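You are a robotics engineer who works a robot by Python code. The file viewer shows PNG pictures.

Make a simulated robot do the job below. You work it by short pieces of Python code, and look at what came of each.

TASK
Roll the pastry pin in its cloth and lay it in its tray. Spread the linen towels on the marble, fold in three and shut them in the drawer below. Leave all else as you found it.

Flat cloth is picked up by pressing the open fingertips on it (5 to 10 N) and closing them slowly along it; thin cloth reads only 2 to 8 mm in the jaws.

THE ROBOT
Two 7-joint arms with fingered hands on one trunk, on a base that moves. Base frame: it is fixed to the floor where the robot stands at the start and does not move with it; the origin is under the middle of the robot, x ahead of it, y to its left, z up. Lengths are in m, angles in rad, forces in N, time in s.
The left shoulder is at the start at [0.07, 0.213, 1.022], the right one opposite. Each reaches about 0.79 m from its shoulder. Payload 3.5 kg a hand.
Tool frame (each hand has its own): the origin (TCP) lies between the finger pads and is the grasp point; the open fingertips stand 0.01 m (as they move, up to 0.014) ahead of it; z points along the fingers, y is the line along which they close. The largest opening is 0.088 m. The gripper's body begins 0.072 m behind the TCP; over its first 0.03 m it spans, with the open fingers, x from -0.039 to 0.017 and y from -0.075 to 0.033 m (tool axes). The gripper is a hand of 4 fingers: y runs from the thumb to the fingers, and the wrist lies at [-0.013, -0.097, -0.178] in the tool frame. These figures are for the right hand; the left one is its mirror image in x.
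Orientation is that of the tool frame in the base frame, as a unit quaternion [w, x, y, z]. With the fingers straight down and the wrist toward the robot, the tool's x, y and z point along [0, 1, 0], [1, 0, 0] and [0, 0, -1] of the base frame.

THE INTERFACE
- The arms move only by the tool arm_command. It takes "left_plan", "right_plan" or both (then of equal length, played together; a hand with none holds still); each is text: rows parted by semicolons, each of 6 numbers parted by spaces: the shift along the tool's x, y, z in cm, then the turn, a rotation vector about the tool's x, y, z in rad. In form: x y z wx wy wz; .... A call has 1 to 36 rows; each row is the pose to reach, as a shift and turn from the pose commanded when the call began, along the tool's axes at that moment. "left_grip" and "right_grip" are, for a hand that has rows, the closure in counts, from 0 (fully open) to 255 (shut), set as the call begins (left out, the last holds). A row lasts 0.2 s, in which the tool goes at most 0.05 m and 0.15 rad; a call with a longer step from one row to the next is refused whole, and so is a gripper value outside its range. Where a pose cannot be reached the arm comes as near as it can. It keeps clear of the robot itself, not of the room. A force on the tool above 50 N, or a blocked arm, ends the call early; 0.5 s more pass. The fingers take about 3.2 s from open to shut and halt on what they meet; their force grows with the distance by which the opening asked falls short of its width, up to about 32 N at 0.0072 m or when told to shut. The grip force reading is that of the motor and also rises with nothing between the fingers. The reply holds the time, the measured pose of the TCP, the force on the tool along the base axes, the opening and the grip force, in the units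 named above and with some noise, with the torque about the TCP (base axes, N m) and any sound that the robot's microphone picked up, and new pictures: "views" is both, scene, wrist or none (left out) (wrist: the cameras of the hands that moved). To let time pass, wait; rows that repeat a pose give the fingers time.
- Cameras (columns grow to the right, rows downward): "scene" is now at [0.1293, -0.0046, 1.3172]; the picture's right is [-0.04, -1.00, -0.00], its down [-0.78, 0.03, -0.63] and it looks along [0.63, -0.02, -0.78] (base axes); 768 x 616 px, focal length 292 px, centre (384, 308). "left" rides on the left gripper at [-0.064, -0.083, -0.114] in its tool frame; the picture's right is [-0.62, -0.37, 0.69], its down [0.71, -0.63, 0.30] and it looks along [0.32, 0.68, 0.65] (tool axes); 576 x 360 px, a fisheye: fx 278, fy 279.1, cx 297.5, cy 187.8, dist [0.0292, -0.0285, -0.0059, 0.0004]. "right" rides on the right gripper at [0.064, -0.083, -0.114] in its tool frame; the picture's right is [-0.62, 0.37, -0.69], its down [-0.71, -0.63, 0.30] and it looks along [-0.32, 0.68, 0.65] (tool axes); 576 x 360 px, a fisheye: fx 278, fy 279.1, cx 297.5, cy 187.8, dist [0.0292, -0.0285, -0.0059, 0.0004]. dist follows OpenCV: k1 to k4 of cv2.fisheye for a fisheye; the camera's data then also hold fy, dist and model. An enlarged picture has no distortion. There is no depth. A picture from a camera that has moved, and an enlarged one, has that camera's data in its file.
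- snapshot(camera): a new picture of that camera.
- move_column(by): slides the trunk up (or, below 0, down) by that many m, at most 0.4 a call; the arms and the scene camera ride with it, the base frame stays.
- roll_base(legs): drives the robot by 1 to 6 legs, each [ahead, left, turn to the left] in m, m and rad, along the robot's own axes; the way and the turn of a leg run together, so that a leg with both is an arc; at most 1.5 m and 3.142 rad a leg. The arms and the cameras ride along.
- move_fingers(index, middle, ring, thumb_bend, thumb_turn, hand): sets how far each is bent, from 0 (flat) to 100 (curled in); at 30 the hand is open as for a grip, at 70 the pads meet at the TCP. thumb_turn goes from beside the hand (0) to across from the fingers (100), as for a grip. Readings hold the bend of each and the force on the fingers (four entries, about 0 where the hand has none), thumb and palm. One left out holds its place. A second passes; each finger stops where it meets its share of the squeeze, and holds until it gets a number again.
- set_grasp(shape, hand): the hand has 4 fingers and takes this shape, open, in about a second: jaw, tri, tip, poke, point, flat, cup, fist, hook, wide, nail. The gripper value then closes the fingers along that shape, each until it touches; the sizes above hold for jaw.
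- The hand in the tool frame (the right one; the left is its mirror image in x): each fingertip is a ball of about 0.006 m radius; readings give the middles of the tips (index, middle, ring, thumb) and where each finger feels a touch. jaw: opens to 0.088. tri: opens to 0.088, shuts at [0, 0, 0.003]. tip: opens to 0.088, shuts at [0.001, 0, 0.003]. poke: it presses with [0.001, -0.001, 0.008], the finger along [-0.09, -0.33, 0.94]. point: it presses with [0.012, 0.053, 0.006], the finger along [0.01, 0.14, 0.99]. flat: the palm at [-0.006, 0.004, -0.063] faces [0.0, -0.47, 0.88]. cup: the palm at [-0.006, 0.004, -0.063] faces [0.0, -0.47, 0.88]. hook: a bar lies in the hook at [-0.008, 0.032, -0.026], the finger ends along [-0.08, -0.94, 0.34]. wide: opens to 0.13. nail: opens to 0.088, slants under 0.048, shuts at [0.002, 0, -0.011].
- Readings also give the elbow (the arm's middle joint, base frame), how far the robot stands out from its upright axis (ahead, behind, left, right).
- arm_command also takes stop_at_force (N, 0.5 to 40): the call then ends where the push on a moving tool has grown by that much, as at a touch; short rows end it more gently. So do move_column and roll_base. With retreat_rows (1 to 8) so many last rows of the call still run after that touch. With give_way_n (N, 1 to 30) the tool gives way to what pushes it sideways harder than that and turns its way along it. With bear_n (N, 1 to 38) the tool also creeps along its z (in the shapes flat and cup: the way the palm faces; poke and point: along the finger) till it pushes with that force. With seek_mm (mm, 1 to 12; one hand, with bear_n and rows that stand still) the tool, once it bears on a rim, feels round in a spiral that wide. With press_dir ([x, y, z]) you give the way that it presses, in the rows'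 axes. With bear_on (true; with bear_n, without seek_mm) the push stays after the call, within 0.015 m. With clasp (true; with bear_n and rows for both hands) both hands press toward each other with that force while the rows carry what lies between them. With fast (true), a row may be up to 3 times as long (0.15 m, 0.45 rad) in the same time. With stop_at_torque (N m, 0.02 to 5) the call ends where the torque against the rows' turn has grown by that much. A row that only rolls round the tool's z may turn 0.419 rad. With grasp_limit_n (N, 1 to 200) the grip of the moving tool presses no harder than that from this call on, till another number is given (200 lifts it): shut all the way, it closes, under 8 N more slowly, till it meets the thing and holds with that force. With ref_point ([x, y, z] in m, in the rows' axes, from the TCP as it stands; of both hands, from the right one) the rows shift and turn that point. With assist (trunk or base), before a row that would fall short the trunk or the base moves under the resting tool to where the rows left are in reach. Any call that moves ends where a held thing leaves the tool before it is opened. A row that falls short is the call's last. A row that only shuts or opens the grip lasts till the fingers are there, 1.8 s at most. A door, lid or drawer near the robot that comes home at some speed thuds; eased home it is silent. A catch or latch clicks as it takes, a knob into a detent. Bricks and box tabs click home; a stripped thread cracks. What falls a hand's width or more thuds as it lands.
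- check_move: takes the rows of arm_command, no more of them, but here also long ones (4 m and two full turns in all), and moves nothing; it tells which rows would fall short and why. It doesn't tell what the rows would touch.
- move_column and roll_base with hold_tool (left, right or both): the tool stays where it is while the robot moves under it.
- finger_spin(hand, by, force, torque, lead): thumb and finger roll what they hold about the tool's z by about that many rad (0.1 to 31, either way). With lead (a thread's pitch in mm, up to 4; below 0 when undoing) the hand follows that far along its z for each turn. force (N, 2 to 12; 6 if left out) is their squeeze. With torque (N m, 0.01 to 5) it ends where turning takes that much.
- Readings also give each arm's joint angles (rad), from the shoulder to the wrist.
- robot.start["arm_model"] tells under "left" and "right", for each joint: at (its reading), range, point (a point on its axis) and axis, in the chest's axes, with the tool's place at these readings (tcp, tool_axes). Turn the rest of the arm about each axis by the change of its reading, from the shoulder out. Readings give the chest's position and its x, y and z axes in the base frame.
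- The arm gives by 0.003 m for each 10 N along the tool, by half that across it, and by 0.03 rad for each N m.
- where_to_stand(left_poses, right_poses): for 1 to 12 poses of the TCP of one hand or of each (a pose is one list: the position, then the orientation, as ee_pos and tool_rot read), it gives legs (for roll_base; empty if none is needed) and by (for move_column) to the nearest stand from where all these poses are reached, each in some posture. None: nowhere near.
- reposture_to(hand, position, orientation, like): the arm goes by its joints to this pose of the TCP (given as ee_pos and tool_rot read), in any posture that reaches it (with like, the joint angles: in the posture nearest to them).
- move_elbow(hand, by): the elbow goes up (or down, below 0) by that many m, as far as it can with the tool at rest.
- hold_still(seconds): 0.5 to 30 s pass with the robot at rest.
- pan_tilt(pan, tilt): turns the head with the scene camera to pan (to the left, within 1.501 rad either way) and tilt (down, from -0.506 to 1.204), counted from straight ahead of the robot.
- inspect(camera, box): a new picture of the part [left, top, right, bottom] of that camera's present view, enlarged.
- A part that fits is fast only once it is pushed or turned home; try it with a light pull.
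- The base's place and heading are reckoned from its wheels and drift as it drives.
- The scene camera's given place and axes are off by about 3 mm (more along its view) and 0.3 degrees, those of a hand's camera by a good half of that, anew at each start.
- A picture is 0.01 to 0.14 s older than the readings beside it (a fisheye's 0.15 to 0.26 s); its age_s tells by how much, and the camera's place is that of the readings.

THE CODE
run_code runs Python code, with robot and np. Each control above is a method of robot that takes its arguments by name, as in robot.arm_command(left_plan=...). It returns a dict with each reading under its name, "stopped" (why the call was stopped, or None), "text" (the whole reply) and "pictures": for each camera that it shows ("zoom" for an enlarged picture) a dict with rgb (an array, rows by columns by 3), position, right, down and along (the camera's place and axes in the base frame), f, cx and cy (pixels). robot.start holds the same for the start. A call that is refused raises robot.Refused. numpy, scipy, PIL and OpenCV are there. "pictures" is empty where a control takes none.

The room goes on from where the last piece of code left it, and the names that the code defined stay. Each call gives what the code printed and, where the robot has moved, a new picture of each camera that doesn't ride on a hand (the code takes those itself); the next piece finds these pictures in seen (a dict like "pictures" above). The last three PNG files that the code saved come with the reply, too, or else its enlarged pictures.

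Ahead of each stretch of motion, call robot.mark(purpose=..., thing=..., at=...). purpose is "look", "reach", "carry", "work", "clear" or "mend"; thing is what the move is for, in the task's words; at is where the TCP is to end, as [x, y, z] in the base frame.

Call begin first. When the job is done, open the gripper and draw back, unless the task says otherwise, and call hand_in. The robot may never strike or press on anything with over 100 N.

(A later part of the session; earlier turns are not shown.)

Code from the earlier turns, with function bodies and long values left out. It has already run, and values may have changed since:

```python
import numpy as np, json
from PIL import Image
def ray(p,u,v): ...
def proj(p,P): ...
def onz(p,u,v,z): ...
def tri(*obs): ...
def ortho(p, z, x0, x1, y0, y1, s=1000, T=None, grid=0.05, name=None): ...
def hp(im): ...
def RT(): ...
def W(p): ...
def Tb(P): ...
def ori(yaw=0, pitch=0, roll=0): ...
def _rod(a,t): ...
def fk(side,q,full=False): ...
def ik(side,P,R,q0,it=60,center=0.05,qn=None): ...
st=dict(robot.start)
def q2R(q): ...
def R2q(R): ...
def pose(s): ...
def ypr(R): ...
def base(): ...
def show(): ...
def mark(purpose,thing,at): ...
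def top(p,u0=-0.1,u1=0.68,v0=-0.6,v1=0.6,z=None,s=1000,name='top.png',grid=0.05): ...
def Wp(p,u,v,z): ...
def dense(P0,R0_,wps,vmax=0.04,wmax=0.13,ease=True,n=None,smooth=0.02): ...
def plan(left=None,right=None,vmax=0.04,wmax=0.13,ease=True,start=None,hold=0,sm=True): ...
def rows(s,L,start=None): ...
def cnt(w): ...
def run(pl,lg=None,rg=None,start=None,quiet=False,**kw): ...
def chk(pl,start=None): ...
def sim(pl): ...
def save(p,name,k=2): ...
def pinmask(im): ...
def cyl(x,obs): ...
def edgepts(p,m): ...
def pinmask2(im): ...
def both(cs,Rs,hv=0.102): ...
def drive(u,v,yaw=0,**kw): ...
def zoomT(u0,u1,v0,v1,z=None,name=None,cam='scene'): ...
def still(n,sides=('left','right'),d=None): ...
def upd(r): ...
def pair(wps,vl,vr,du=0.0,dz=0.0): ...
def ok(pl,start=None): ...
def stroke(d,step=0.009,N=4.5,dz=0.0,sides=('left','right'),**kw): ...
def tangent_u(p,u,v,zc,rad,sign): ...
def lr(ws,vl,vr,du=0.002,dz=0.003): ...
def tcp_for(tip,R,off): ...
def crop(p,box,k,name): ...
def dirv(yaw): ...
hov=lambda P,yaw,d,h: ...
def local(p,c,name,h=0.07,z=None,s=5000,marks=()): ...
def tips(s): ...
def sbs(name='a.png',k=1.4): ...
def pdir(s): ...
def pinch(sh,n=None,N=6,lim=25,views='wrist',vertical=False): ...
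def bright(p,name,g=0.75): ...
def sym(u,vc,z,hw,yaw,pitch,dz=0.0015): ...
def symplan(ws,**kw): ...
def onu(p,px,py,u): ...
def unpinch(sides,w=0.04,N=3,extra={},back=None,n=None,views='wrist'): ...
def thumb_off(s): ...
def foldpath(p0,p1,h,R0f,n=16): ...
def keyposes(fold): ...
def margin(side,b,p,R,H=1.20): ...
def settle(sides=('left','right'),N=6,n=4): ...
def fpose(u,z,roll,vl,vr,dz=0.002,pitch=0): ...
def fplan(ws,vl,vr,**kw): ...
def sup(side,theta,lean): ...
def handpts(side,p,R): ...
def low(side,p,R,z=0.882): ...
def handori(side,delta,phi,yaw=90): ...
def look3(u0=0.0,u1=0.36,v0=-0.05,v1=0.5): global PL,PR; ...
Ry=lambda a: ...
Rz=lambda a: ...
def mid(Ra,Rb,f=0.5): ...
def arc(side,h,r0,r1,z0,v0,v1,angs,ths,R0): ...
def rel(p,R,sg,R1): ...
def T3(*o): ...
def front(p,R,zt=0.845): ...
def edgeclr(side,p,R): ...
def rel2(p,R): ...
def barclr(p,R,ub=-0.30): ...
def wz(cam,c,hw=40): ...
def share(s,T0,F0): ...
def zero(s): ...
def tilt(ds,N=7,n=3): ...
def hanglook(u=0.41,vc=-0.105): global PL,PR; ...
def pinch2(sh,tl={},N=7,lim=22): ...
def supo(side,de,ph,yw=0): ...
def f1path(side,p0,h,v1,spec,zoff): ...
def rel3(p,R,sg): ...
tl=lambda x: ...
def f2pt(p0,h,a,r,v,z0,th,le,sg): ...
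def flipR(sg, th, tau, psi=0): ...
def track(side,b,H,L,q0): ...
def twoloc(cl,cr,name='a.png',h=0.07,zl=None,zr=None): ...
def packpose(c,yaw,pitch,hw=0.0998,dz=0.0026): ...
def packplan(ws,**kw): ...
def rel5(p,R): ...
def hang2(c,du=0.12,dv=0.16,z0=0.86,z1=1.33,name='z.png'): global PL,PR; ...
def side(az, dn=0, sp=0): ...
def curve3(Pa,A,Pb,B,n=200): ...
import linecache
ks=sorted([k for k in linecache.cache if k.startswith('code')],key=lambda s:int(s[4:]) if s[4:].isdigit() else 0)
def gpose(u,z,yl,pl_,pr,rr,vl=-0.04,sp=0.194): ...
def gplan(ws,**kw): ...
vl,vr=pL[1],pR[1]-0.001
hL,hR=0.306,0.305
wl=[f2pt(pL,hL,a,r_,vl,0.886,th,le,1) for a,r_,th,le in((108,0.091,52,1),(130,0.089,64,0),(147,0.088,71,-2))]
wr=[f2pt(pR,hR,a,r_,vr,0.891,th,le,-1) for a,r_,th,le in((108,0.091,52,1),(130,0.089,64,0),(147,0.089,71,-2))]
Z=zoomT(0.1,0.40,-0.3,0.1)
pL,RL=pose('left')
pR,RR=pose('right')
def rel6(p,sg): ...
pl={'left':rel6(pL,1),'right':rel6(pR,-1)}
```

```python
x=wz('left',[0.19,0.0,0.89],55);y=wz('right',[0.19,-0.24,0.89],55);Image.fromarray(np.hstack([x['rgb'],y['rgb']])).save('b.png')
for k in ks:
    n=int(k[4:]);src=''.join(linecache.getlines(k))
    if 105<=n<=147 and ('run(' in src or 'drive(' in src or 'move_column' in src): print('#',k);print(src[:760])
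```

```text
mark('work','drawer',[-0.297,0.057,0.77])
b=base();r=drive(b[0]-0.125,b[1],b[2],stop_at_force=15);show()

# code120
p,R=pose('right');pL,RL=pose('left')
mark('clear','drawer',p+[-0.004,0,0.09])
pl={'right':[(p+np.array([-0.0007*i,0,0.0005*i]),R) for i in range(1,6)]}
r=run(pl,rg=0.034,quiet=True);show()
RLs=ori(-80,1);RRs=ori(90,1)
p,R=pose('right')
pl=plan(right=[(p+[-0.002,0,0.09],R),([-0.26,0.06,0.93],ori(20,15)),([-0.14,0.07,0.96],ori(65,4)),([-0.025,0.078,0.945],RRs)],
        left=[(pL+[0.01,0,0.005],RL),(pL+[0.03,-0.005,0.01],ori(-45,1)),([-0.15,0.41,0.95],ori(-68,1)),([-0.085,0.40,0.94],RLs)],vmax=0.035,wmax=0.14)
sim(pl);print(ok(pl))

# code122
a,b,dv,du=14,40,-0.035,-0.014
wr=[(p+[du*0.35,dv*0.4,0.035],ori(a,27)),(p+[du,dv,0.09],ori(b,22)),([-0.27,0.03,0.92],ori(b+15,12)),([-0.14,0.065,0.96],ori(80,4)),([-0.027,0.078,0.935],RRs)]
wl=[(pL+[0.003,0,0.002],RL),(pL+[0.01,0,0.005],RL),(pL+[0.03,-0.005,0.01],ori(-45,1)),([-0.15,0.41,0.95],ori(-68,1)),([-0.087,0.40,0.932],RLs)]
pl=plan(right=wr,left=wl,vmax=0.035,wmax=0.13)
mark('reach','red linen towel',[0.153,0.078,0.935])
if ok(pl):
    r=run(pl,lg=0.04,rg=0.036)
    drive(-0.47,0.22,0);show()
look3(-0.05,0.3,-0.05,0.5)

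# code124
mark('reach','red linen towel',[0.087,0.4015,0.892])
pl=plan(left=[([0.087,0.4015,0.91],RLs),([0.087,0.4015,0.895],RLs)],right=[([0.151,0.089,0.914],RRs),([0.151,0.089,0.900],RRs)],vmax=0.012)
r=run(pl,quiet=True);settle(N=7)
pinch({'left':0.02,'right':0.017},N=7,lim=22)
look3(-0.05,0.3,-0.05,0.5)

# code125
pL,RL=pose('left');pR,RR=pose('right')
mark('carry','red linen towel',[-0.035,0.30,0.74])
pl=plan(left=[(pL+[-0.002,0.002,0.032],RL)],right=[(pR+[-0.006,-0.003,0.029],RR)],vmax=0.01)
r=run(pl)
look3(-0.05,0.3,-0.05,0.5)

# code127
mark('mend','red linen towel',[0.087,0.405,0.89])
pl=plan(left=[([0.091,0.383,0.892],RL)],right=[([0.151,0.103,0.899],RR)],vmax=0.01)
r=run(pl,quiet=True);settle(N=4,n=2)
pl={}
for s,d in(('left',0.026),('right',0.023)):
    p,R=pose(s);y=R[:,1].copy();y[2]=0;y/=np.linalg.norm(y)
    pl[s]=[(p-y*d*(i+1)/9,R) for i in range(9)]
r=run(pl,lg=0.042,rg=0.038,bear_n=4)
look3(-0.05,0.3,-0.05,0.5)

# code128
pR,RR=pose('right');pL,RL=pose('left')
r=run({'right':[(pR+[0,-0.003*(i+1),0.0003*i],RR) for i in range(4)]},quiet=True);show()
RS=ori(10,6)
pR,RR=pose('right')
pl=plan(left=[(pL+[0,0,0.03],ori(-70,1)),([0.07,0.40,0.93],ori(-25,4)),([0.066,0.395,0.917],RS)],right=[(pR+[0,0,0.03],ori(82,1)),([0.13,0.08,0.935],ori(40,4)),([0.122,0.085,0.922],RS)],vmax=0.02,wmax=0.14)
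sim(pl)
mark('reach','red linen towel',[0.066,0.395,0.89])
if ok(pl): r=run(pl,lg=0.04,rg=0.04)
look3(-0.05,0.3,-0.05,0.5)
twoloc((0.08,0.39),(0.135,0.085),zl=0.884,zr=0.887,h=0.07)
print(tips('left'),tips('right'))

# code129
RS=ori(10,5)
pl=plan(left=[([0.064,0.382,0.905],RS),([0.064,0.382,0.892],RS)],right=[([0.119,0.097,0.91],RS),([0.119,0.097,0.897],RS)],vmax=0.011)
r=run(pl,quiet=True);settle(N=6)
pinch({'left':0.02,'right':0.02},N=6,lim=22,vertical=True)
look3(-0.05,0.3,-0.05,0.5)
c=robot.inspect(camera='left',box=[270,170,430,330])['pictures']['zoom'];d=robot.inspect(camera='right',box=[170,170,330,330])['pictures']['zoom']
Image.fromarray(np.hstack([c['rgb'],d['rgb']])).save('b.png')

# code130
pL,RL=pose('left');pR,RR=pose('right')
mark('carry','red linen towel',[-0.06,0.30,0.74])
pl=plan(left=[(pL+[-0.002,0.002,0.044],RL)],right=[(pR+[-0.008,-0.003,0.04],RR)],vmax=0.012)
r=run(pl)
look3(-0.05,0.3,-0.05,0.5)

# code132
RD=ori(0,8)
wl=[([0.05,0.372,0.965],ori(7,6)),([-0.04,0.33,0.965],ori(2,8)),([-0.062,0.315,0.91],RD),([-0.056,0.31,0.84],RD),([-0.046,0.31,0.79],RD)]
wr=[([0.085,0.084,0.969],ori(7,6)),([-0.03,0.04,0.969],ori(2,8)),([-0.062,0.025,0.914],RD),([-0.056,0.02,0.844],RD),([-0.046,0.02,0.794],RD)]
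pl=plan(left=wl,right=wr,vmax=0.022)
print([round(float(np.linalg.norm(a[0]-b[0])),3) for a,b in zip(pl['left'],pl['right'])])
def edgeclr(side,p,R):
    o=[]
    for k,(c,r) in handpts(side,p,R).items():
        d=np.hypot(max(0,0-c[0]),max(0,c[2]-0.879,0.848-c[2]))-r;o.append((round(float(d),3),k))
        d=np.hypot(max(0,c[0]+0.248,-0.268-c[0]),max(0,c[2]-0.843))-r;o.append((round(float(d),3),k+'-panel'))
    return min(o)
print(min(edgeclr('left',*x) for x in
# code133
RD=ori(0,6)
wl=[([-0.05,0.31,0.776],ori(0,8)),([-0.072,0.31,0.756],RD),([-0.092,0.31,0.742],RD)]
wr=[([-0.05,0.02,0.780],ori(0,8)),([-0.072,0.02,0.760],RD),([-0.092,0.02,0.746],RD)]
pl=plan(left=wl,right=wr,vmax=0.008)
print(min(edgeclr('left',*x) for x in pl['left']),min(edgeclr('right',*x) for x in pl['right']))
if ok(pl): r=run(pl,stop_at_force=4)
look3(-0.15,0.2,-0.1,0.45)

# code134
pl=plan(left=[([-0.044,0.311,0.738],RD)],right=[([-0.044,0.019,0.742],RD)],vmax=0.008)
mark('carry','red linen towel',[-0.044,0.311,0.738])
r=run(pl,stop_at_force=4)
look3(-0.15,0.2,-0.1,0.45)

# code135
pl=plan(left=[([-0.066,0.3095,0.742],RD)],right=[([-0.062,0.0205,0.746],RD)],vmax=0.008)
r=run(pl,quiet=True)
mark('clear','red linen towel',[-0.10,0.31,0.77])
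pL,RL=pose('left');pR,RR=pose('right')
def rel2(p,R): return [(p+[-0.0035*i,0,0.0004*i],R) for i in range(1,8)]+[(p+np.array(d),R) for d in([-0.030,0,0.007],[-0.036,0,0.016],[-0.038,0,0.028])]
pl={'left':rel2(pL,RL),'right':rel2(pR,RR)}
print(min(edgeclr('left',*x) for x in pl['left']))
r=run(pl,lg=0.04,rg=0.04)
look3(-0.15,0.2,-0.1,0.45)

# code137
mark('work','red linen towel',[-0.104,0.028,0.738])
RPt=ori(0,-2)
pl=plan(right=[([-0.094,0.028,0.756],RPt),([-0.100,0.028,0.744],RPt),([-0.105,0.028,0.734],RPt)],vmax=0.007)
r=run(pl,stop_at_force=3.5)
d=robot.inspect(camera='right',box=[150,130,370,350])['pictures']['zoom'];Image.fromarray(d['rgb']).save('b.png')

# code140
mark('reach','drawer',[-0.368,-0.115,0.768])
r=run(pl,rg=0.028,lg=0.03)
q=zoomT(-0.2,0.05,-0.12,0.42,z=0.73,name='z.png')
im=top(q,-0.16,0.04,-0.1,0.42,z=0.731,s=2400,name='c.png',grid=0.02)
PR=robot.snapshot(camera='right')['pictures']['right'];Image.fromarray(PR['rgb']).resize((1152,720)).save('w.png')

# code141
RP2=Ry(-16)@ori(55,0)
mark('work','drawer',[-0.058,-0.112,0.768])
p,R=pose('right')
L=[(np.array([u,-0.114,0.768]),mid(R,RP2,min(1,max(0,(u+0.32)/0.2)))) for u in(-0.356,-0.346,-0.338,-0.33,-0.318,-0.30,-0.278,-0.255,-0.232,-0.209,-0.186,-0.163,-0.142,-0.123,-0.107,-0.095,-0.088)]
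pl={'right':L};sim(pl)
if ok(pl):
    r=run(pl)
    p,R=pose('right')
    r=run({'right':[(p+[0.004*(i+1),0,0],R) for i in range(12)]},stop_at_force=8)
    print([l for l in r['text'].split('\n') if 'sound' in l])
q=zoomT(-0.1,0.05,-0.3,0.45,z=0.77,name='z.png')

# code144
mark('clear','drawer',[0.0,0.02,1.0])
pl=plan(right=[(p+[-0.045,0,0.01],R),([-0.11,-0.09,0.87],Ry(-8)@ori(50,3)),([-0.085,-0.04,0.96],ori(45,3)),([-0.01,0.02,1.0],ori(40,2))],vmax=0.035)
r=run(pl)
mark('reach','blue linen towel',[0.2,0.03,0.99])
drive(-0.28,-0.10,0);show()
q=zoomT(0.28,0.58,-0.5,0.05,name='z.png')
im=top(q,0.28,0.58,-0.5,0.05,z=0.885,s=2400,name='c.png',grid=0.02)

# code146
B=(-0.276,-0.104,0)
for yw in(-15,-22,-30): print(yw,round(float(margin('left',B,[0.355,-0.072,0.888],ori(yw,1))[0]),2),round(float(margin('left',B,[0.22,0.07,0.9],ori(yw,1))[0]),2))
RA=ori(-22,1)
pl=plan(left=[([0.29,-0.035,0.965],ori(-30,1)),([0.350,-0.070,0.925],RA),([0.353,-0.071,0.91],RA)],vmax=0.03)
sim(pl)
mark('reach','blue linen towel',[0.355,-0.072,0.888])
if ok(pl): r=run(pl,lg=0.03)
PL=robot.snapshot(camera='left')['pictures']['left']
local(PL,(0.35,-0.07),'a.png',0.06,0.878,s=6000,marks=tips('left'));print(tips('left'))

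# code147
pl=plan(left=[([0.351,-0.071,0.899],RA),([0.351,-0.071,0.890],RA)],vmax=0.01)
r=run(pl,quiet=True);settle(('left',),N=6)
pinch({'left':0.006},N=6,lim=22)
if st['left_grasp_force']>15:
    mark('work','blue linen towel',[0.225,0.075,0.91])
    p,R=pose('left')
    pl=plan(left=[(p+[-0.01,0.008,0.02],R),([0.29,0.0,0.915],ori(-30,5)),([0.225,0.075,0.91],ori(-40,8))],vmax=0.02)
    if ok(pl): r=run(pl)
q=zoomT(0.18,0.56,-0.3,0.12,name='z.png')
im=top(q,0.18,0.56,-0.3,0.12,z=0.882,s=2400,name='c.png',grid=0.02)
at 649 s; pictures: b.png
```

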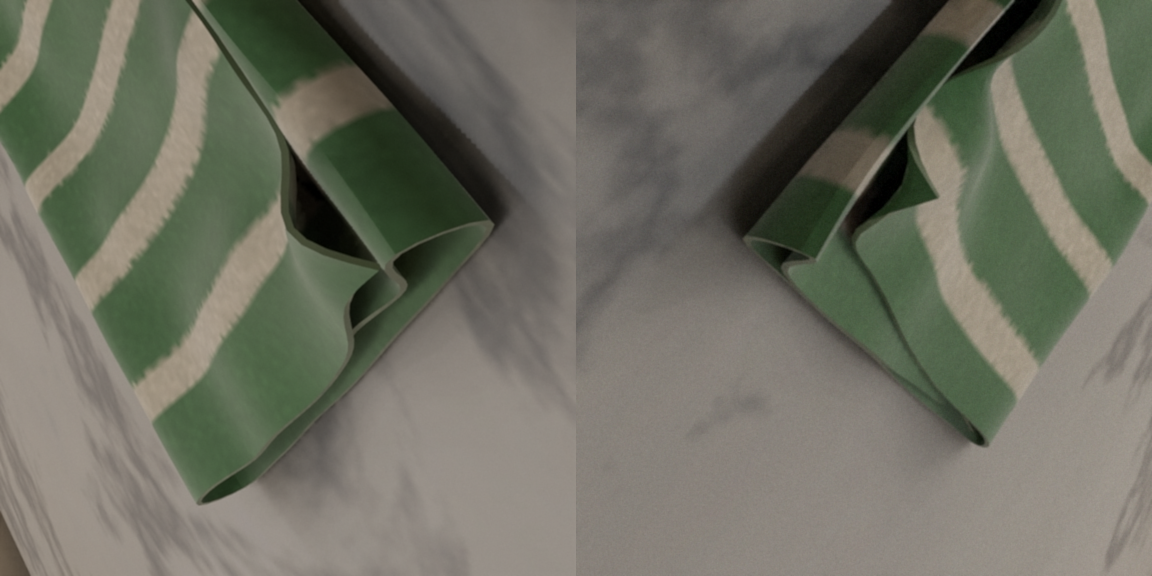

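```python
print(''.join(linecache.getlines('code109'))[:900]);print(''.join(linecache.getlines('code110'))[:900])
print('green pick',[round(float(margin(s,(bu,-0.12,0),p,ori(0,-2))[0]),2) for bu in(-0.41,-0.43) for s,p in(('left',[0.282,-0.02,0.888]),('right',[0.282,-0.225,0.894]))])
for bu in(-0.58,-0.61):
    print('lay',bu,[round(float(margin('right',(bu,-0.2,0),[u,-0.315,z],ori(0,pt))[0]),2) for u,z,pt in((-0.15,0.96,-5),(-0.17,0.88,-14),(-0.175,0.81,-16),(-0.10,0.737,-8))])
mark('reach','drawer',[-0.02,0.04,0.768])
drive(-0.625,-0.12,0.0);show()
Z=zoomT(-0.06,0.34,-0.32,0.5,name='z.png')
```

```text
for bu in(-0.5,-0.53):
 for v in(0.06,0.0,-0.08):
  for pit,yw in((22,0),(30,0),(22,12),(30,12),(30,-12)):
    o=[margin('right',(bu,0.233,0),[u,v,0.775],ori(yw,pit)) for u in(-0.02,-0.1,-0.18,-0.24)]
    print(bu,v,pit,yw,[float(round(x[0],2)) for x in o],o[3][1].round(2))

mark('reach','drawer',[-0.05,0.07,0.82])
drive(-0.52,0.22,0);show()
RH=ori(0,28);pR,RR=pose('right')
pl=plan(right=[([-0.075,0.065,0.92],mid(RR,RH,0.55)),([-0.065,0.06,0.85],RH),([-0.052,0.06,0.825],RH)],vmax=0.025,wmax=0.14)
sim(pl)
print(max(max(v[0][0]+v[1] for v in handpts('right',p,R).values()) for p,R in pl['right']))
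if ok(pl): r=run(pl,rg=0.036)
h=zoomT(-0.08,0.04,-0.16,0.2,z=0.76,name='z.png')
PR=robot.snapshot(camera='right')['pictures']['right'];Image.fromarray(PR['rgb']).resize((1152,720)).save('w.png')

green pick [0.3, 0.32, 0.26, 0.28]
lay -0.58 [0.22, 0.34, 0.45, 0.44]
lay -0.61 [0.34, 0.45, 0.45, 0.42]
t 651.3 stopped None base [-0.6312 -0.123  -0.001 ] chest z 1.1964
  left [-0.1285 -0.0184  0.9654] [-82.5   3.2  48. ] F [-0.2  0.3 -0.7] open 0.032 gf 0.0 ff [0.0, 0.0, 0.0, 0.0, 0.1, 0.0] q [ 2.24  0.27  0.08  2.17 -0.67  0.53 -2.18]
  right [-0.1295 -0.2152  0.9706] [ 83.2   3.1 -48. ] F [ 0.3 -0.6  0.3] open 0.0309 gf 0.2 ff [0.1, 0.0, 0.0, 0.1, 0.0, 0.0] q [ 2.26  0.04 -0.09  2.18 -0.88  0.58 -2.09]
at 651 s; pictures: scene, z.png
```

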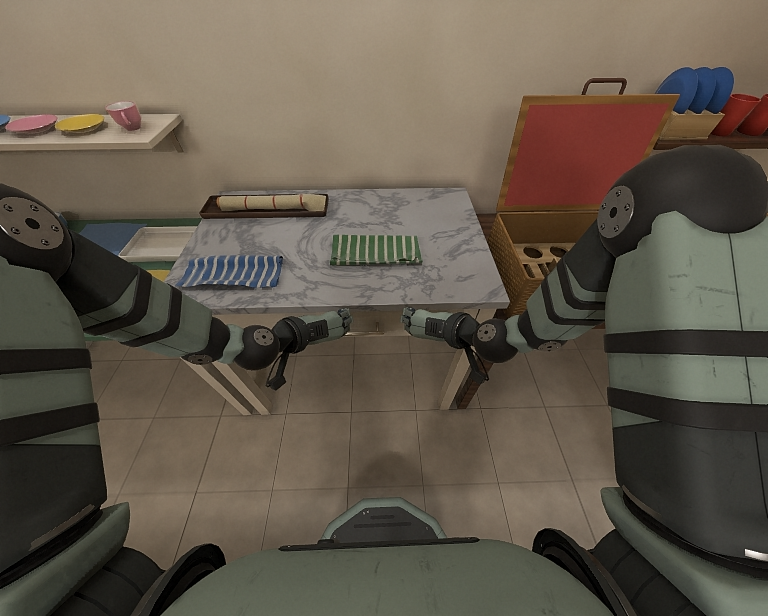

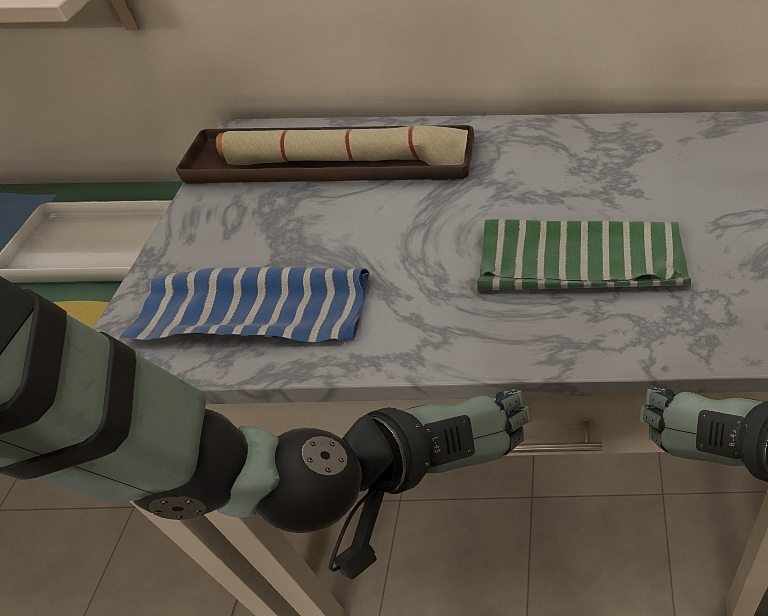

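```python
print([Wp(Z,x,y,0.879).round(4) for x,y in((230,389),(450,385),(750,379))])
RH=ori(0,28);pL,RL=pose('left');pR,RR=pose('right');RG=ori(0,-1)
pl=plan(left=[([-0.09,0.025,0.925],mid(RL,RH,0.55)),([-0.065,0.04,0.85],RH),([-0.052,0.04,0.82],RH)],
        right=[([-0.128,-0.235,0.968],mid(RR,RG,0.55)),([-0.125,-0.24,0.96],mid(RR,RG,0.95)),([-0.125,-0.24,0.955],RG)],vmax=0.028,wmax=0.14)
sim(pl);print(max(max(v[0][0]+v[1] for v in handpts('left',p,R).values()) for p,R in pl['left']))
if ok(pl): r=run(pl,lg=0.034,rg=0.04)
h=zoomT(-0.08,0.04,-0.16,0.2,z=0.76,name='z.png')
PL=robot.snapshot(camera='left')['pictures']['left'];Image.fromarray(PL['rgb']).resize((1152,720)).save('w.png')
```

```text
[array([0.0024, 0.2956, 0.879 ]), array([0.0001, 0.0392, 0.879 ]), array([-0.0022, -0.3148,  0.879 ])]
left maxerr 0.0 minmargin 0.36 q end [ 1.52  0.5   0.64  1.67 -0.27  1.05 -1.02] elbow [-0.3001  0.2205  1.1587]
right maxerr 0.0 minmargin 0.3 q end [ 2.18  0.34  0.73  2.    0.78  0.33 -0.04] elbow [-0.318  -0.4099  1.343 ]
-0.037357814876033
15 rows: every row is in reach
t 654.7 stopped None base [-0.6312 -0.123  -0.001 ] chest z 1.1963
  left [-0.0508  0.0403  0.8192] [-0.  27.9  0.1] F [-0.3  0.4 -0.6] open 0.035 gf 0.0 ff [0.0, 0.1, 0.1, 0.0, 0.0, 0.0] q [ 1.51  0.52  0.66  1.68 -0.3   1.05 -1.06]
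  right [-0.124  -0.2398  0.9542] [ 0.1 -1.1 -0.1] F [-0.1 -0.3  0.3] open 0.0394 gf 0.1 ff [0.0, 0.0, 0.0, 0.1, 0.0, 0.0] q [ 2.42 -0.12  0.24  2.04  0.22  0.24  0.22]
at 655 s; pictures: scene, z.png, w.png
```

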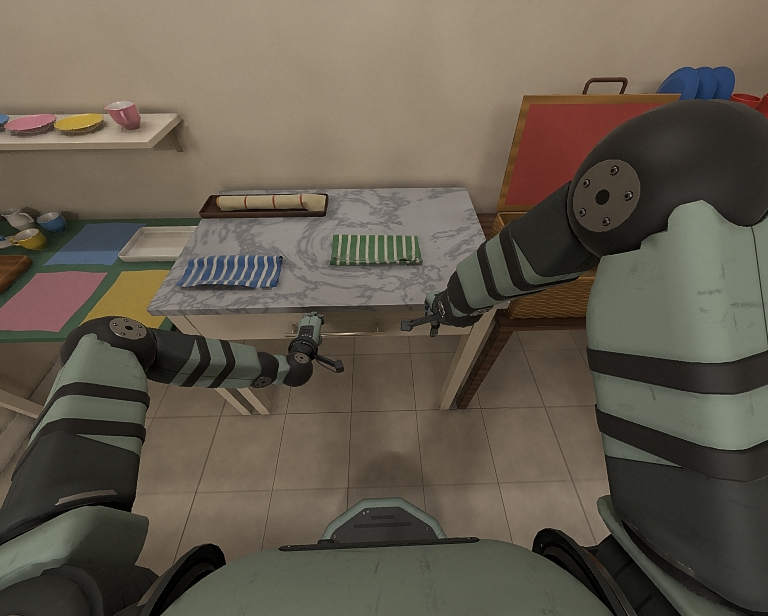

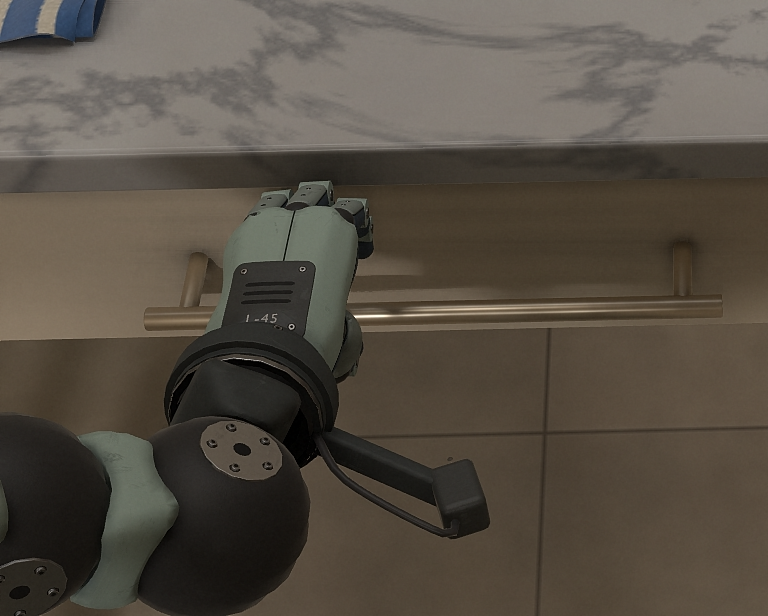

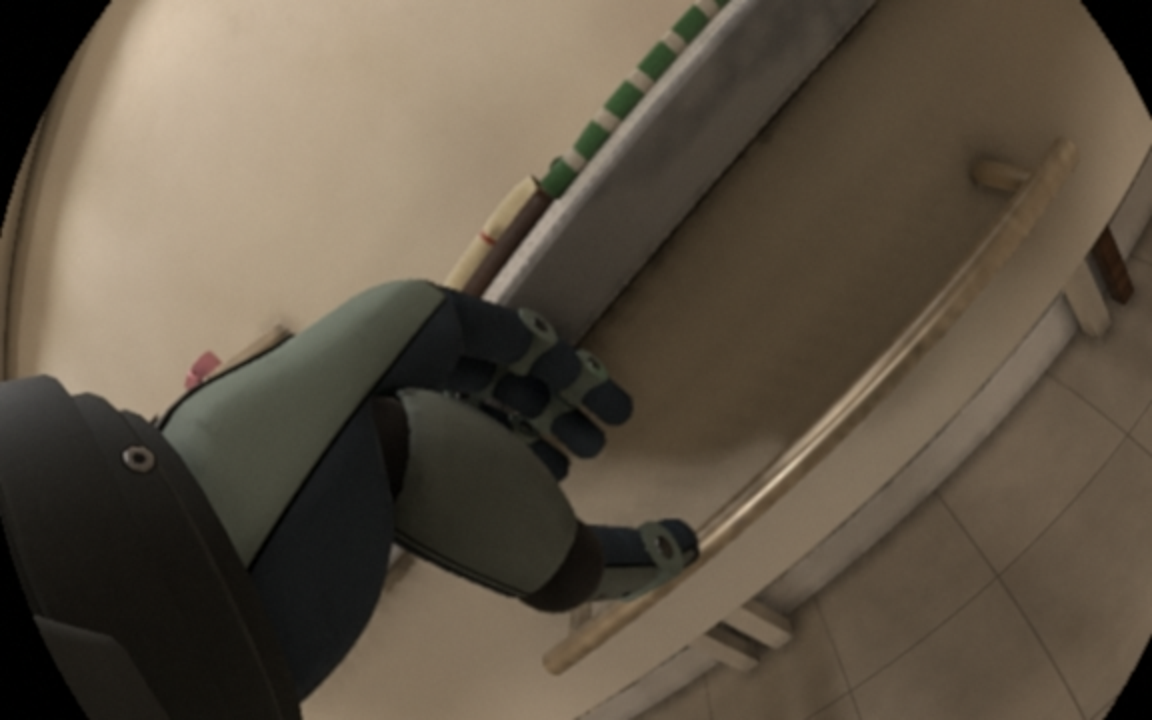

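```python
for u in(-0.035,-0.03,-0.025,-0.02,-0.015):
    a,b,c=onu(PL,549/2,665/2,u),onu(PL,1070/2,146/2,u),onu(PL,800/2,465/2,u);d,e=onu(h,145,319,u),onu(h,722,305,u)
    print(u,'wrist',a[1:].round(4),c[1:].round(4),b[1:].round(4),'len',(a[1]-b[1]).round(4),'| scene',d[1:].round(4),e[1:].round(4),(d[1]-e[1]).round(4))
print(T3((PL,549/2,665/2),(h,145,319)),T3((PL,1070/2,146/2),(h,722,305)))
PL0=PL
```

```text
-0.035 wrist [0.143  0.7743] [0.0116 0.7692] [-0.1328  0.7692] len 0.2758 | scene [0.1439 0.7963] [-0.1382  0.795 ] 0.2821
-0.03 wrist [0.1489 0.7706] [0.0129 0.7653] [-0.1366  0.7653] len 0.2855 | scene [0.1467 0.7889] [-0.1384  0.7876] 0.2851
-0.025 wrist [0.1547 0.7668] [0.0141 0.7614] [-0.1404  0.7614] len 0.2951 | scene [0.1496 0.7815] [-0.1385  0.7801] 0.2881
-0.02 wrist [0.1605 0.7631] [0.0153 0.7575] [-0.1443  0.7574] len 0.3048 | scene [0.1524 0.774 ] [-0.1387  0.7727] 0.2911
-0.015 wrist [0.1663 0.7594] [0.0165 0.7535] [-0.1481  0.7535] len 0.3144 | scene [0.1552 0.7666] [-0.1389  0.7652] 0.2941
(array([-0.0185,  0.1568,  0.7658]), [0.0039, 0.0039]) (array([-0.0172, -0.1413,  0.7606]), [0.005, 0.005])
at 655 s; pictures: none, as the robot has not moved
```

```python
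G=np.array([-0.0255,0.04,0.766])
pl=plan(left=[(G+[-0.012,0,0.022],RH),(G,RH)],vmax=0.012)
r=run(pl,lg=0.033,stop_at_force=6)
PL=robot.snapshot(camera='left')['pictures']['left'];Image.fromarray(PL['rgb']).resize((1152,720)).save('w.png');print(tips('left'))
```

```text
t 657.6 stopped None base [-0.6312 -0.123  -0.001 ] chest z 1.1963
  left [-0.026   0.0397  0.766 ] [-0.2 27.9  0.1] F [-0.5  0.5 -0.6] open 0.0347 gf 0.1 ff [0.0, 0.0, 0.0, 0.0, 0.0, 0.0] q [ 1.36  0.4   0.66  1.39 -0.3   0.94 -0.99]
  right [-0.124  -0.2399  0.9543] [ 0.2 -1.  -0.2] F [-0.  -0.6  0.2] open 0.0394 gf 0.1 ff [0.0, 0.0, 0.0, 0.0, 0.0, 0.0] q [ 2.42 -0.12  0.24  2.04  0.22  0.24  0.22]
[[-0.0052  0.0348  0.7728]
 [-0.004   0.0482  0.7745]
 [-0.0055  0.0622  0.7763]
 [-0.0448  0.0395  0.753 ]]
at 658 s; pictures: scene, w.png
```

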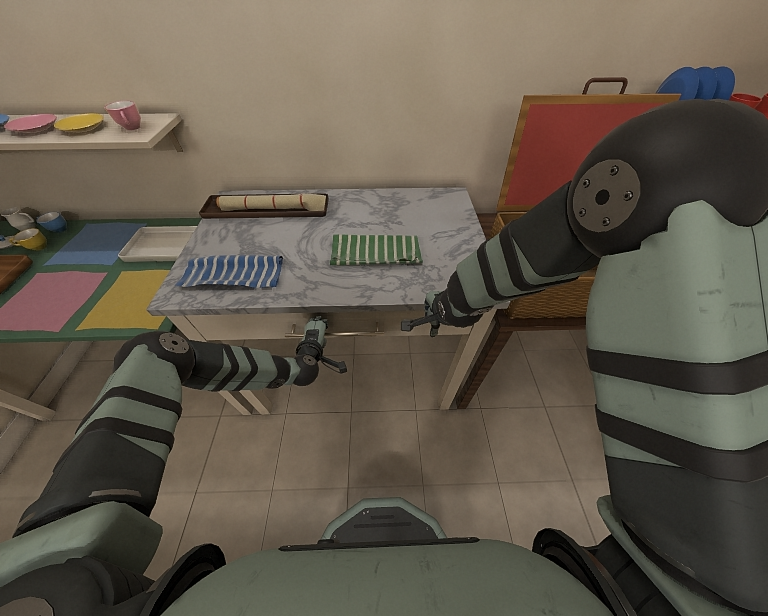

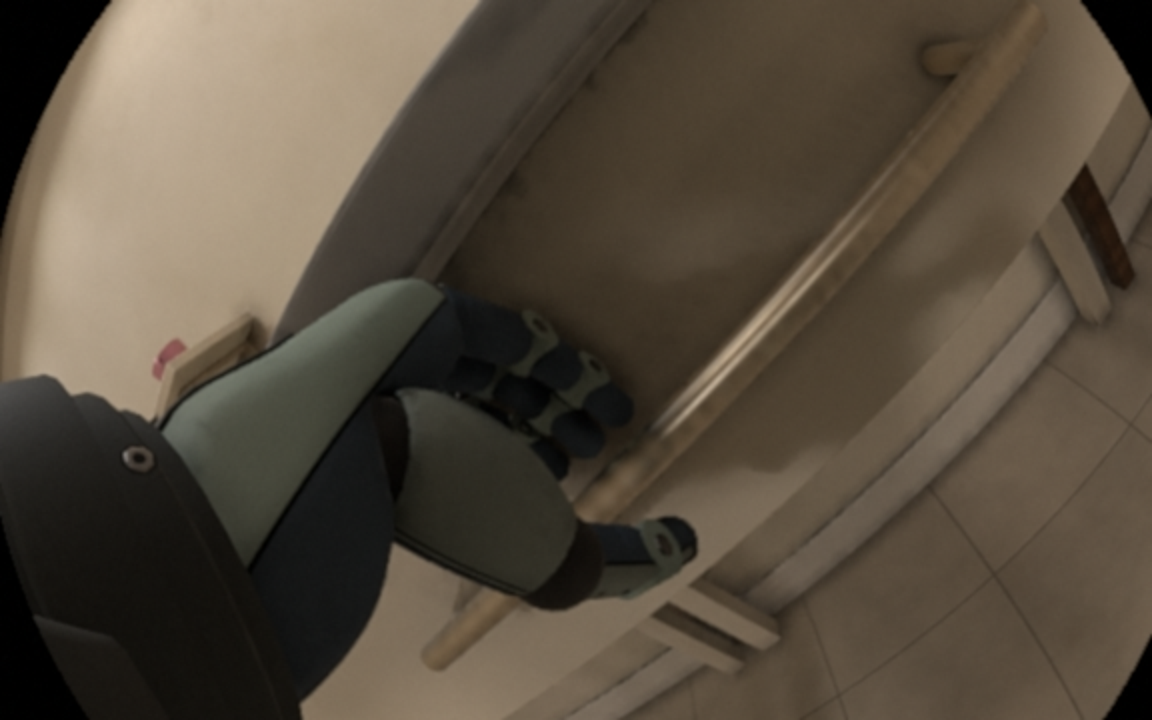

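```python
for u in(-0.03,-0.026,-0.022): print(u,onu(PL,700/2,412/2,u).round(4),onu(PL0,800/2,465/2,u).round(4))
p,R=pose('left');d=R[:,2]*0.004
r=run({'left':[(p+d*min(1,(i+1)/2),R) for i in range(7)]},lg=0.0,grasp_limit_n=28)
if st['left_opening']>0.004:
    p,R=pose('left');mark('work','drawer',[p[0]-0.24,p[1],p[2]])
    us=[0.004,0.012,0.026,0.044,0.064,0.084,0.104,0.124,0.144,0.164,0.184,0.202,0.218,0.230,0.237,0.24]
    pl={'left':[(p-[x,0,0],R) for x in us]}
    if ok(pl): r=run(pl,give_way_n=10)
    h=zoomT(-0.3,0.04,-0.42,0.42,z=0.76,name='z.png')
```

```text
-0.03 [-0.03    0.0114  0.7657] [-0.03    0.0129  0.7653]
-0.026 [-0.026   0.0126  0.7636] [-0.026   0.0138  0.7622]
-0.022 [-0.022   0.0137  0.7616] [-0.022   0.0148  0.759 ]
t 659.5 stopped None base [-0.6312 -0.123  -0.001 ] chest z 1.1963
  left [-0.0237  0.04    0.7621] [-0.2 27.9  0.1] F [ 1.1  0.2 -0.7] open 0.0058 gf 9.4 ff [0.6, 0.6, 0.5, 0.0, 0.1, 0.0] q [ 1.35  0.4   0.66  1.37 -0.3   0.93 -0.99]
  right [-0.1239 -0.2399  0.9543] [ 0.2 -1.  -0.2] F [ 0.3 -0.3  0.3] open 0.0394 gf 0.1 ff [0.0, 0.0, 0.0, 0.0, 0.0, 0.1] q [ 2.42 -0.12  0.24  2.04  0.22  0.24  0.22]
16 rows: every row is in reach
t 663.1 stopped None base [-0.6312 -0.123  -0.001 ] chest z 1.1961
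  left [-0.2611  0.0412  0.7591] [-0.  27.9 -0.2] F [ 4.2  5.8 -3.9] open 0.0031 gf 28.0 ff [14.0, 6.4, 3.1, 0.0, 22.4, 0.1] q [ 1.33 -0.32 -0.31  2.02 -0.97  1.86 -0.58]
  right [-0.1232 -0.2389  0.954 ] [ 0.2 -1.1 -0.1] F [ 0.1 -0.2  0.1] open 0.0394 gf 0.1 ff [0.1, 0.1, 0.1, 0.0, 0.1, 0.0] q [ 2.42 -0.12  0.24  2.04  0.22  0.24  0.22]
  off left [ 0.0026  0.0012 -0.003 ]
at 663 s; pictures: scene, z.png
```

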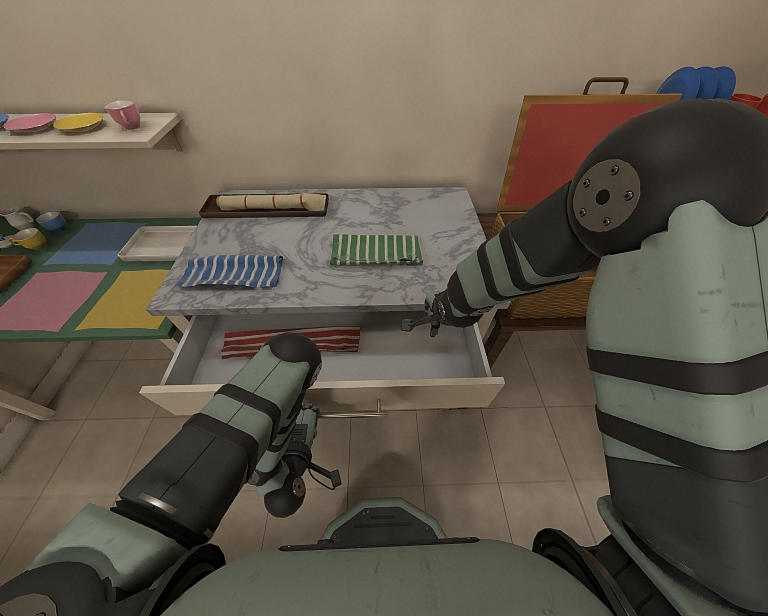

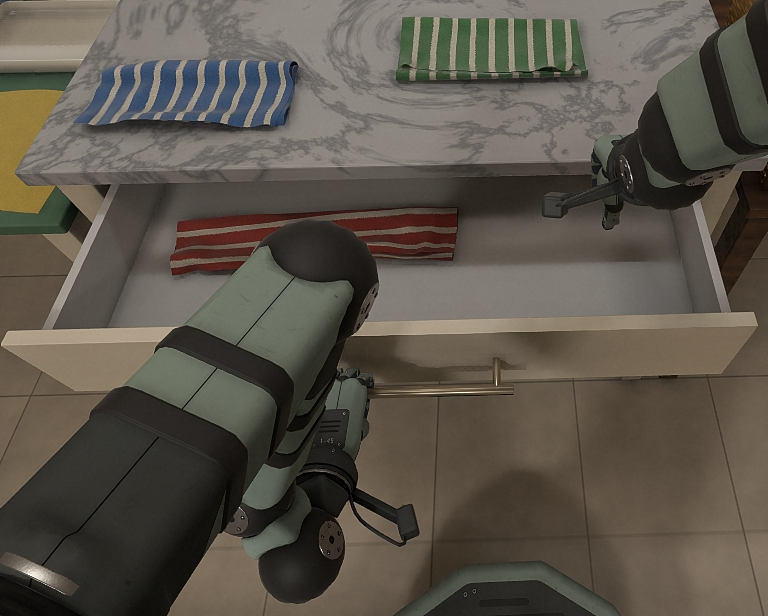

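```python
print([Wp(h,x,y,0.842).round(3) for x,y in((8,331),(752,313))],[Wp(h,x,y,0.725).round(3) for x,y in((172,275),(453,260),(458,208),(693,313),(110,327))])
print('green',[Wp(h,x,y,0.888).round(3) for x,y in((402,17),(577,19),(397,76),(587,75))])
p,R=pose('left');pR,RR=pose('right')
mark('clear','drawer',p+[-0.014,0.035,0.09])
r=run({'left':[(p+np.array([0.0003*i,0,0.0005*i]),R) for i in range(1,6)]},lg=0.034,quiet=True);show()
p,R=pose('left')
for a,b,dv,du in((14,40,0.035,-0.014),(14,35,0.04,-0.005),(10,30,0.05,0.0)):
    wl=[(p+[du*0.35,dv*0.4,0.035],ori(-a,27)),(p+[du,dv,0.09],ori(-b,22)),([-0.235,0.08,0.92],ori(-b,12)),([-0.10,0.03,0.955],ori(-18,4)),([0.065,-0.02,0.932],RG)]
    wr=[(pR+[0.004*k,0,0],RR) for k in(1,2,4)]+[([-0.05,-0.232,0.955],RG),([0.065,-0.225,0.937],RG)]
    pl=plan(left=wl,right=wr,vmax=0.035,wmax=0.13);sim(pl)
    if ok(pl): break
print(a,b,dv,du,Tb(np.array(st['left_elbow'])))
```

```text
[array([-0.198,  0.434,  0.842]), array([-0.203, -0.415,  0.842])] [array([-0.065,  0.342,  0.725]), array([-0.053, -0.058,  0.725]), array([ 0.039, -0.064,  0.725]), array([-0.147, -0.388,  0.725]), array([-0.142,  0.4  ,  0.725])]
green [array([0.301, 0.021, 0.888]), array([ 0.287, -0.259,  0.888]), array([0.162, 0.018, 0.888]), array([ 0.156, -0.26 ,  0.888])]
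t 666.4 stopped None base [-0.6312 -0.123  -0.001 ] chest z 1.1956
  left [-0.2622  0.0389  0.7641] [ 0.  28.1 -0.2] F [-0.5  0.6 -0.7] open 0.0345 gf 0.1 ff [0.0, 0.1, 0.0, 0.0, 0.0, 0.0] q [ 1.38 -0.26 -0.22  2.05 -0.8   1.84 -0.51]
  right [-0.124  -0.2404  0.9542] [ 0.2 -1.  -0.1] F [-0.2 -0.7  0. ] open 0.0394 gf 0.0 ff [0.0, 0.0, 0.0, 0.0, 0.1, 0.0] q [ 2.42 -0.12  0.24  2.04  0.22  0.24  0.22]
left maxerr 0.5993 minmargin 0.0 q end [ 0.3   0.18 -2.57  1.97 -0.05  1.69  3.  ] elbow [-0.4572  0.1629  0.9276]
right maxerr 0.0 minmargin 0.41 q end [ 1.79  0.05  0.74  0.86  0.66 -0.15 -0.5 ] elbow [-0.2692 -0.3254  1.239 ]
19 rows: left hand would fall short: row 6, 7, 8, 9, 10, 11, 12, 13, 14, 15, 16, 17, 18, 19 (row 6: joint 2, 6 at its end (1 is at the shoulder); short by 0.014 m and 0.105 rad; another posture of the arm reaches the last pose; with assist the robot looks for a place from which the rows are in reach)
left maxerr 0.5994 minmargin 0.0 q end [ 0.3   0.18 -2.57  1.97 -0.05  1.69  3.  ] elbow [-0.4573  0.1629  0.9276]
right maxerr 0.0 minmargin 0.41 q end [ 1.79  0.05  0.73  0.86  0.65 -0.15 -0.49] elbow [-0.2693 -0.325   1.2396]
18 rows: left hand would fall short: row 6, 7, 8, 9, 10, 11, 12, 13, 14, 15, 16, 17, 18 (row 6: joint 2, 6 at its end (1 is at the shoulder); short by 0.009 m and 0.017 rad; another posture of the arm reaches the last pose; with assist the robot looks for a place from which the rows are in reach)
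left maxerr 0.5995 minmargin 0.0 q end [ 0.3   0.18 -2.57  1.97 -0.05  1.69  3.  ] elbow [-0.4573  0.163   0.9276]
right maxerr 0.0 minmargin 0.41 q end [ 1.79  0.04  0.72  0.86  0.65 -0.16 -0.48] elbow [-0.2694 -0.3244  1.2403]
17 rows: left hand would fall short: row 7, 8, 9, 10, 11, 12, 13, 14, 15, 16, 17 (row 7: the arm would meet the robot's body; short by 0.025 m and 0.052 rad; another posture of the arm reaches the last pose; with assist the robot looks for a place from which the rows are in reach)
10 30 0.05 0.0 [-0.289  0.023  1.112]
at 666 s; pictures: scene
```

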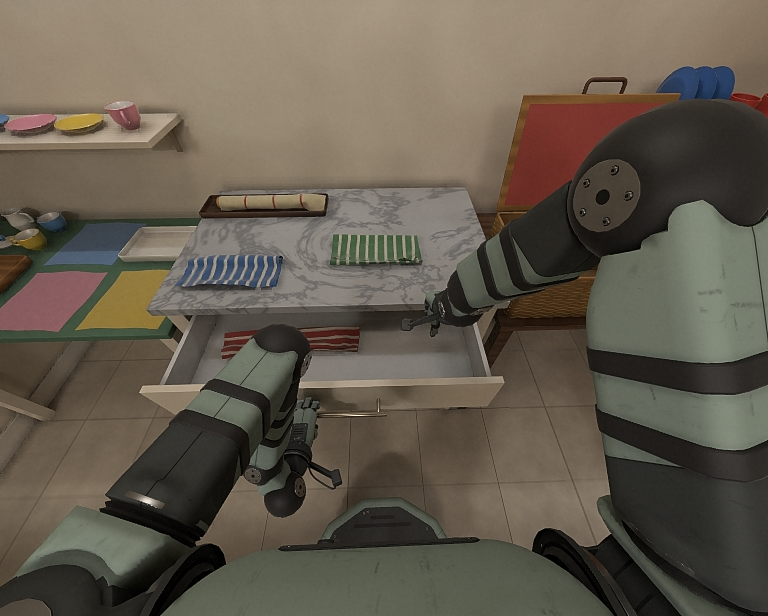

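```python
p,R=pose('left')
def pclr(side,p,R,uo=-0.231,ui=-0.205):
    m=1 if side=='right' else -1
    P=list(handpts(side,p,R).values())+[(p+R@(np.array(t)*[m,1,1]),0.008) for t in([-0.023,0.024,0],[0.005,0.024,0.003],[0,-0.024,0.003],[-0.024,0.033,-0.018],[-0.025,0.038,-0.035],[0.006,0.038,-0.035])]
    return round(float(min(np.hypot(max(0,c[0]-ui,uo-c[0]),max(0,c[2]-0.843))-r for c,r in P)),3)
best=None
for yaw,dv,pit in((0,0.0,8),(-20,0.03,8),(-30,0.06,10),(-45,0.06,8),(-20,0.08,12),(0,0.08,8)):
    wl=[(p+[-0.003,dv*0.25,0.028],ori(yaw*0.2,25)),(p+[-0.016,dv*0.7,0.075],ori(yaw*0.65,(25+pit)/2)),(p+[-0.008,dv,0.115],ori(yaw,pit)),([-0.21,0.04+dv,0.925],ori(yaw,pit*0.5)),([-0.09,0.02+dv*0.4,0.955],ori(yaw*0.5,2)),([0.065,-0.02,0.932],RG)]
    pl=plan(left=wl,vmax=0.03,wmax=0.12)
    print(yaw,dv,pit,min(pclr('left',*x) for x in pl['left'][1:]))
    if ok(pl) and best is None: best=(yaw,dv,pit,wl)
print(best and best[:3])
```

```text
0 0.0 8 0.007
18 rows: left hand would fall short: row 9, 10, 11, 12, 13, 14, 15, 16, 17, 18 (row 9: joint 3, 7 at its end (1 is at the shoulder); short by 0.011 m and 0.017 rad; another posture of the arm reaches the last pose; with assist the robot looks for a place from which the rows are in reach)
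-20 0.03 8 0.004
19 rows: left hand would fall short: row 5, 6, 7, 8, 9, 10, 11, 12, 13, 14, 15, 16, 17, 18, 19 (row 5: joint 2, 4, 5 at its end (1 is at the shoulder); short by 0.005 m and 0.017 rad; another posture of the arm reaches the last pose; with assist the robot looks for a place from which the rows are in reach)
-30 0.06 10 0.002
20 rows: left hand would fall short: row 7, 8, 9, 10, 11, 12, 13, 14, 15, 16, 17, 18, 19, 20 (row 7: the arm would meet the robot's body; short by 0.026 m and 0.035 rad; another posture of the arm reaches the last pose; with assist the robot looks for a place from which the rows are in reach)
-45 0.06 8 0.001
22 rows: left hand would fall short: row 7, 8, 9, 10, 11, 12, 13, 14, 15, 16, 17, 18, 19, 20, 21, 22 (row 7: joint 2, 6 at its end (1 is at the shoulder); short by 0.012 m and 0.087 rad; another posture of the arm reaches the last pose; with assist the robot looks for a place from which the rows are in reach)
-20 0.08 12 0.004
20 rows: left hand would fall short: row 7, 8, 9, 10, 11, 12, 13, 14, 15, 16, 17, 18, 19, 20 (row 7: the arm would meet the robot's body; short by 0.031 m and 0.035 rad; another posture of the arm reaches the last pose; with assist the robot looks for a place from which the rows are in reach)
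0 0.08 8 0.005
20 rows: left hand would fall short: row 6, 7, 8, 9, 10, 11, 12, 13, 14, 15, 16, 17, 18, 19, 20 (row 6: joint 2, 4, 5 at its end (1 is at the shoulder); short by 0.01 m and 0.035 rad; another posture of the arm reaches the last pose; with assist the robot looks for a place from which the rows are in reach)
None
at 666 s; pictures: scene
```

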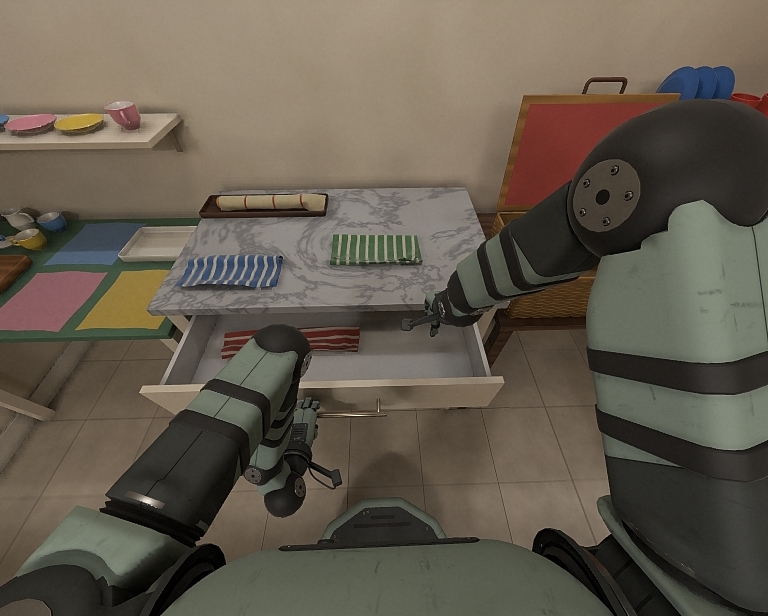

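```python
p,R=pose('left');D=0.105
wl=[(p+[0.06,0,0.012],ori(0,26)),(p+[0.16,-0.01,0.07],ori(0,16)),([0.0,-0.012,1.0-D],ori(0,5)),([0.065,-0.02,1.037-D],RG)]
pl=plan(left=wl,vmax=0.04,wmax=0.12);ok(pl);sim(pl)
print(min(pclr('left',x[0]+[0,0,D],x[1]) for x in pl['left']),min(pclr('left',p+[0,0,z],R) for z in np.arange(0,D,0.01)))
print([l for l in robot.start['text'].split('\n') if 'trunk' in l or 'column' in l][:3])
```

```text
11 rows: every row is in reach
left maxerr 0.0 minmargin 0.27 q end [ 1.6   0.09  1.32  0.67  0.92  0.15 -0.96] elbow [-0.2677  0.0946  1.1963]
0.019 0.001
['trunk travel left (down, up): [-0.585, 0.255]']
at 666 s; pictures: scene
```

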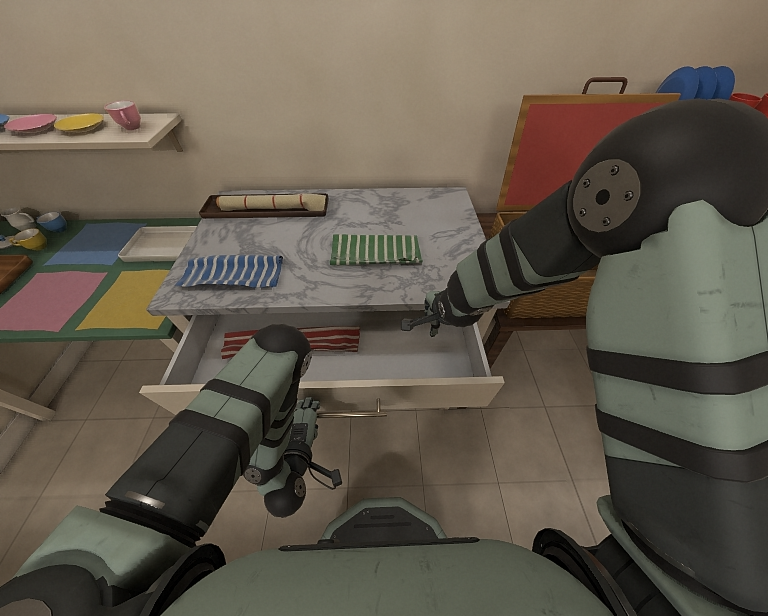

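```python
D=0.075
wl=[(p+[0.004,0,0.03],ori(0,26)),(p+[0.06,0,0.045],ori(0,24)),(p+[0.16,-0.01,0.09],ori(0,15)),([0.0,-0.012,0.99-D],ori(0,5)),([0.065,-0.02,1.005-D],RG)]
pl=plan(left=wl,vmax=0.04,wmax=0.12);print(min(pclr('left',x[0]+[0,0,D],x[1]) for x in pl['left']))
if ok(pl):
    r=upd(robot.move_column(by=D));show()
    dz=pose('left')[0][2]-p[2];pR,RR=pose('right')
    wl=[(np.array(w[0])+[0,0,dz],w[1]) for w in wl]
    wr=[(pR+[0.002,0,0],RR),(pR+[0.02,0,0],RR),([-0.06,-0.235,1.02],RG),([0.0,-0.23,1.015],RG),([0.06,-0.225,0.935+dz],RG)]
    pl=plan(left=wl,right=wr,vmax=0.04,wmax=0.12)
    mark('reach','green linen towel',[0.275,-0.225,0.894])
    if ok(pl): run(pl,lg=0.04)
```

```text
0.015
12 rows: every row is in reach
t 667.9 stopped None base [-0.6312 -0.123  -0.001 ] chest z 1.2707
  left [-0.2622  0.0385  0.8391] [-0.  28.  -0.1] F [-0.5  0.4 -0.7] open 0.0345 gf 0.1 ff [0.0, 0.0, 0.1, 0.0, 0.1, 0.1] q [ 1.38 -0.25 -0.2   2.05 -0.77  1.84 -0.5 ]
  right [-0.1242 -0.24    1.029 ] [ 0.2 -1.  -0.2] F [-0.  -0.3 -0.2] open 0.0394 gf 0.0 ff [0.0, 0.1, 0.0, 0.0, 0.0, 0.0] q [ 2.42 -0.12  0.25  2.04  0.22  0.24  0.22]
12 rows: every row is in reach
t 671.6 stopped None base [-0.6312 -0.123  -0.001 ] chest z 1.2718
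  left [ 0.0658 -0.0201  1.0049] [-0.2 -1.1  0.1] F [-0.7  0.4 -0.5] open 0.0393 gf 0.1 ff [0.1, 0.0, 0.1, 0.1, 0.0, 0.0] q [ 1.58  0.12  1.4   0.71  0.94  0.22 -1.01]
  right [ 0.0606 -0.2253  1.0102] [-0.1 -1.   0.5] F [ 0.1 -0.2  0.1] open 0.0394 gf 0.1 ff [0.0, 0.0, 0.1, 0.0, 0.1, 0.0] q [ 1.94 -0.14  0.14  1.04  0.18 -0.27  0.07]
at 672 s; pictures: scene
```

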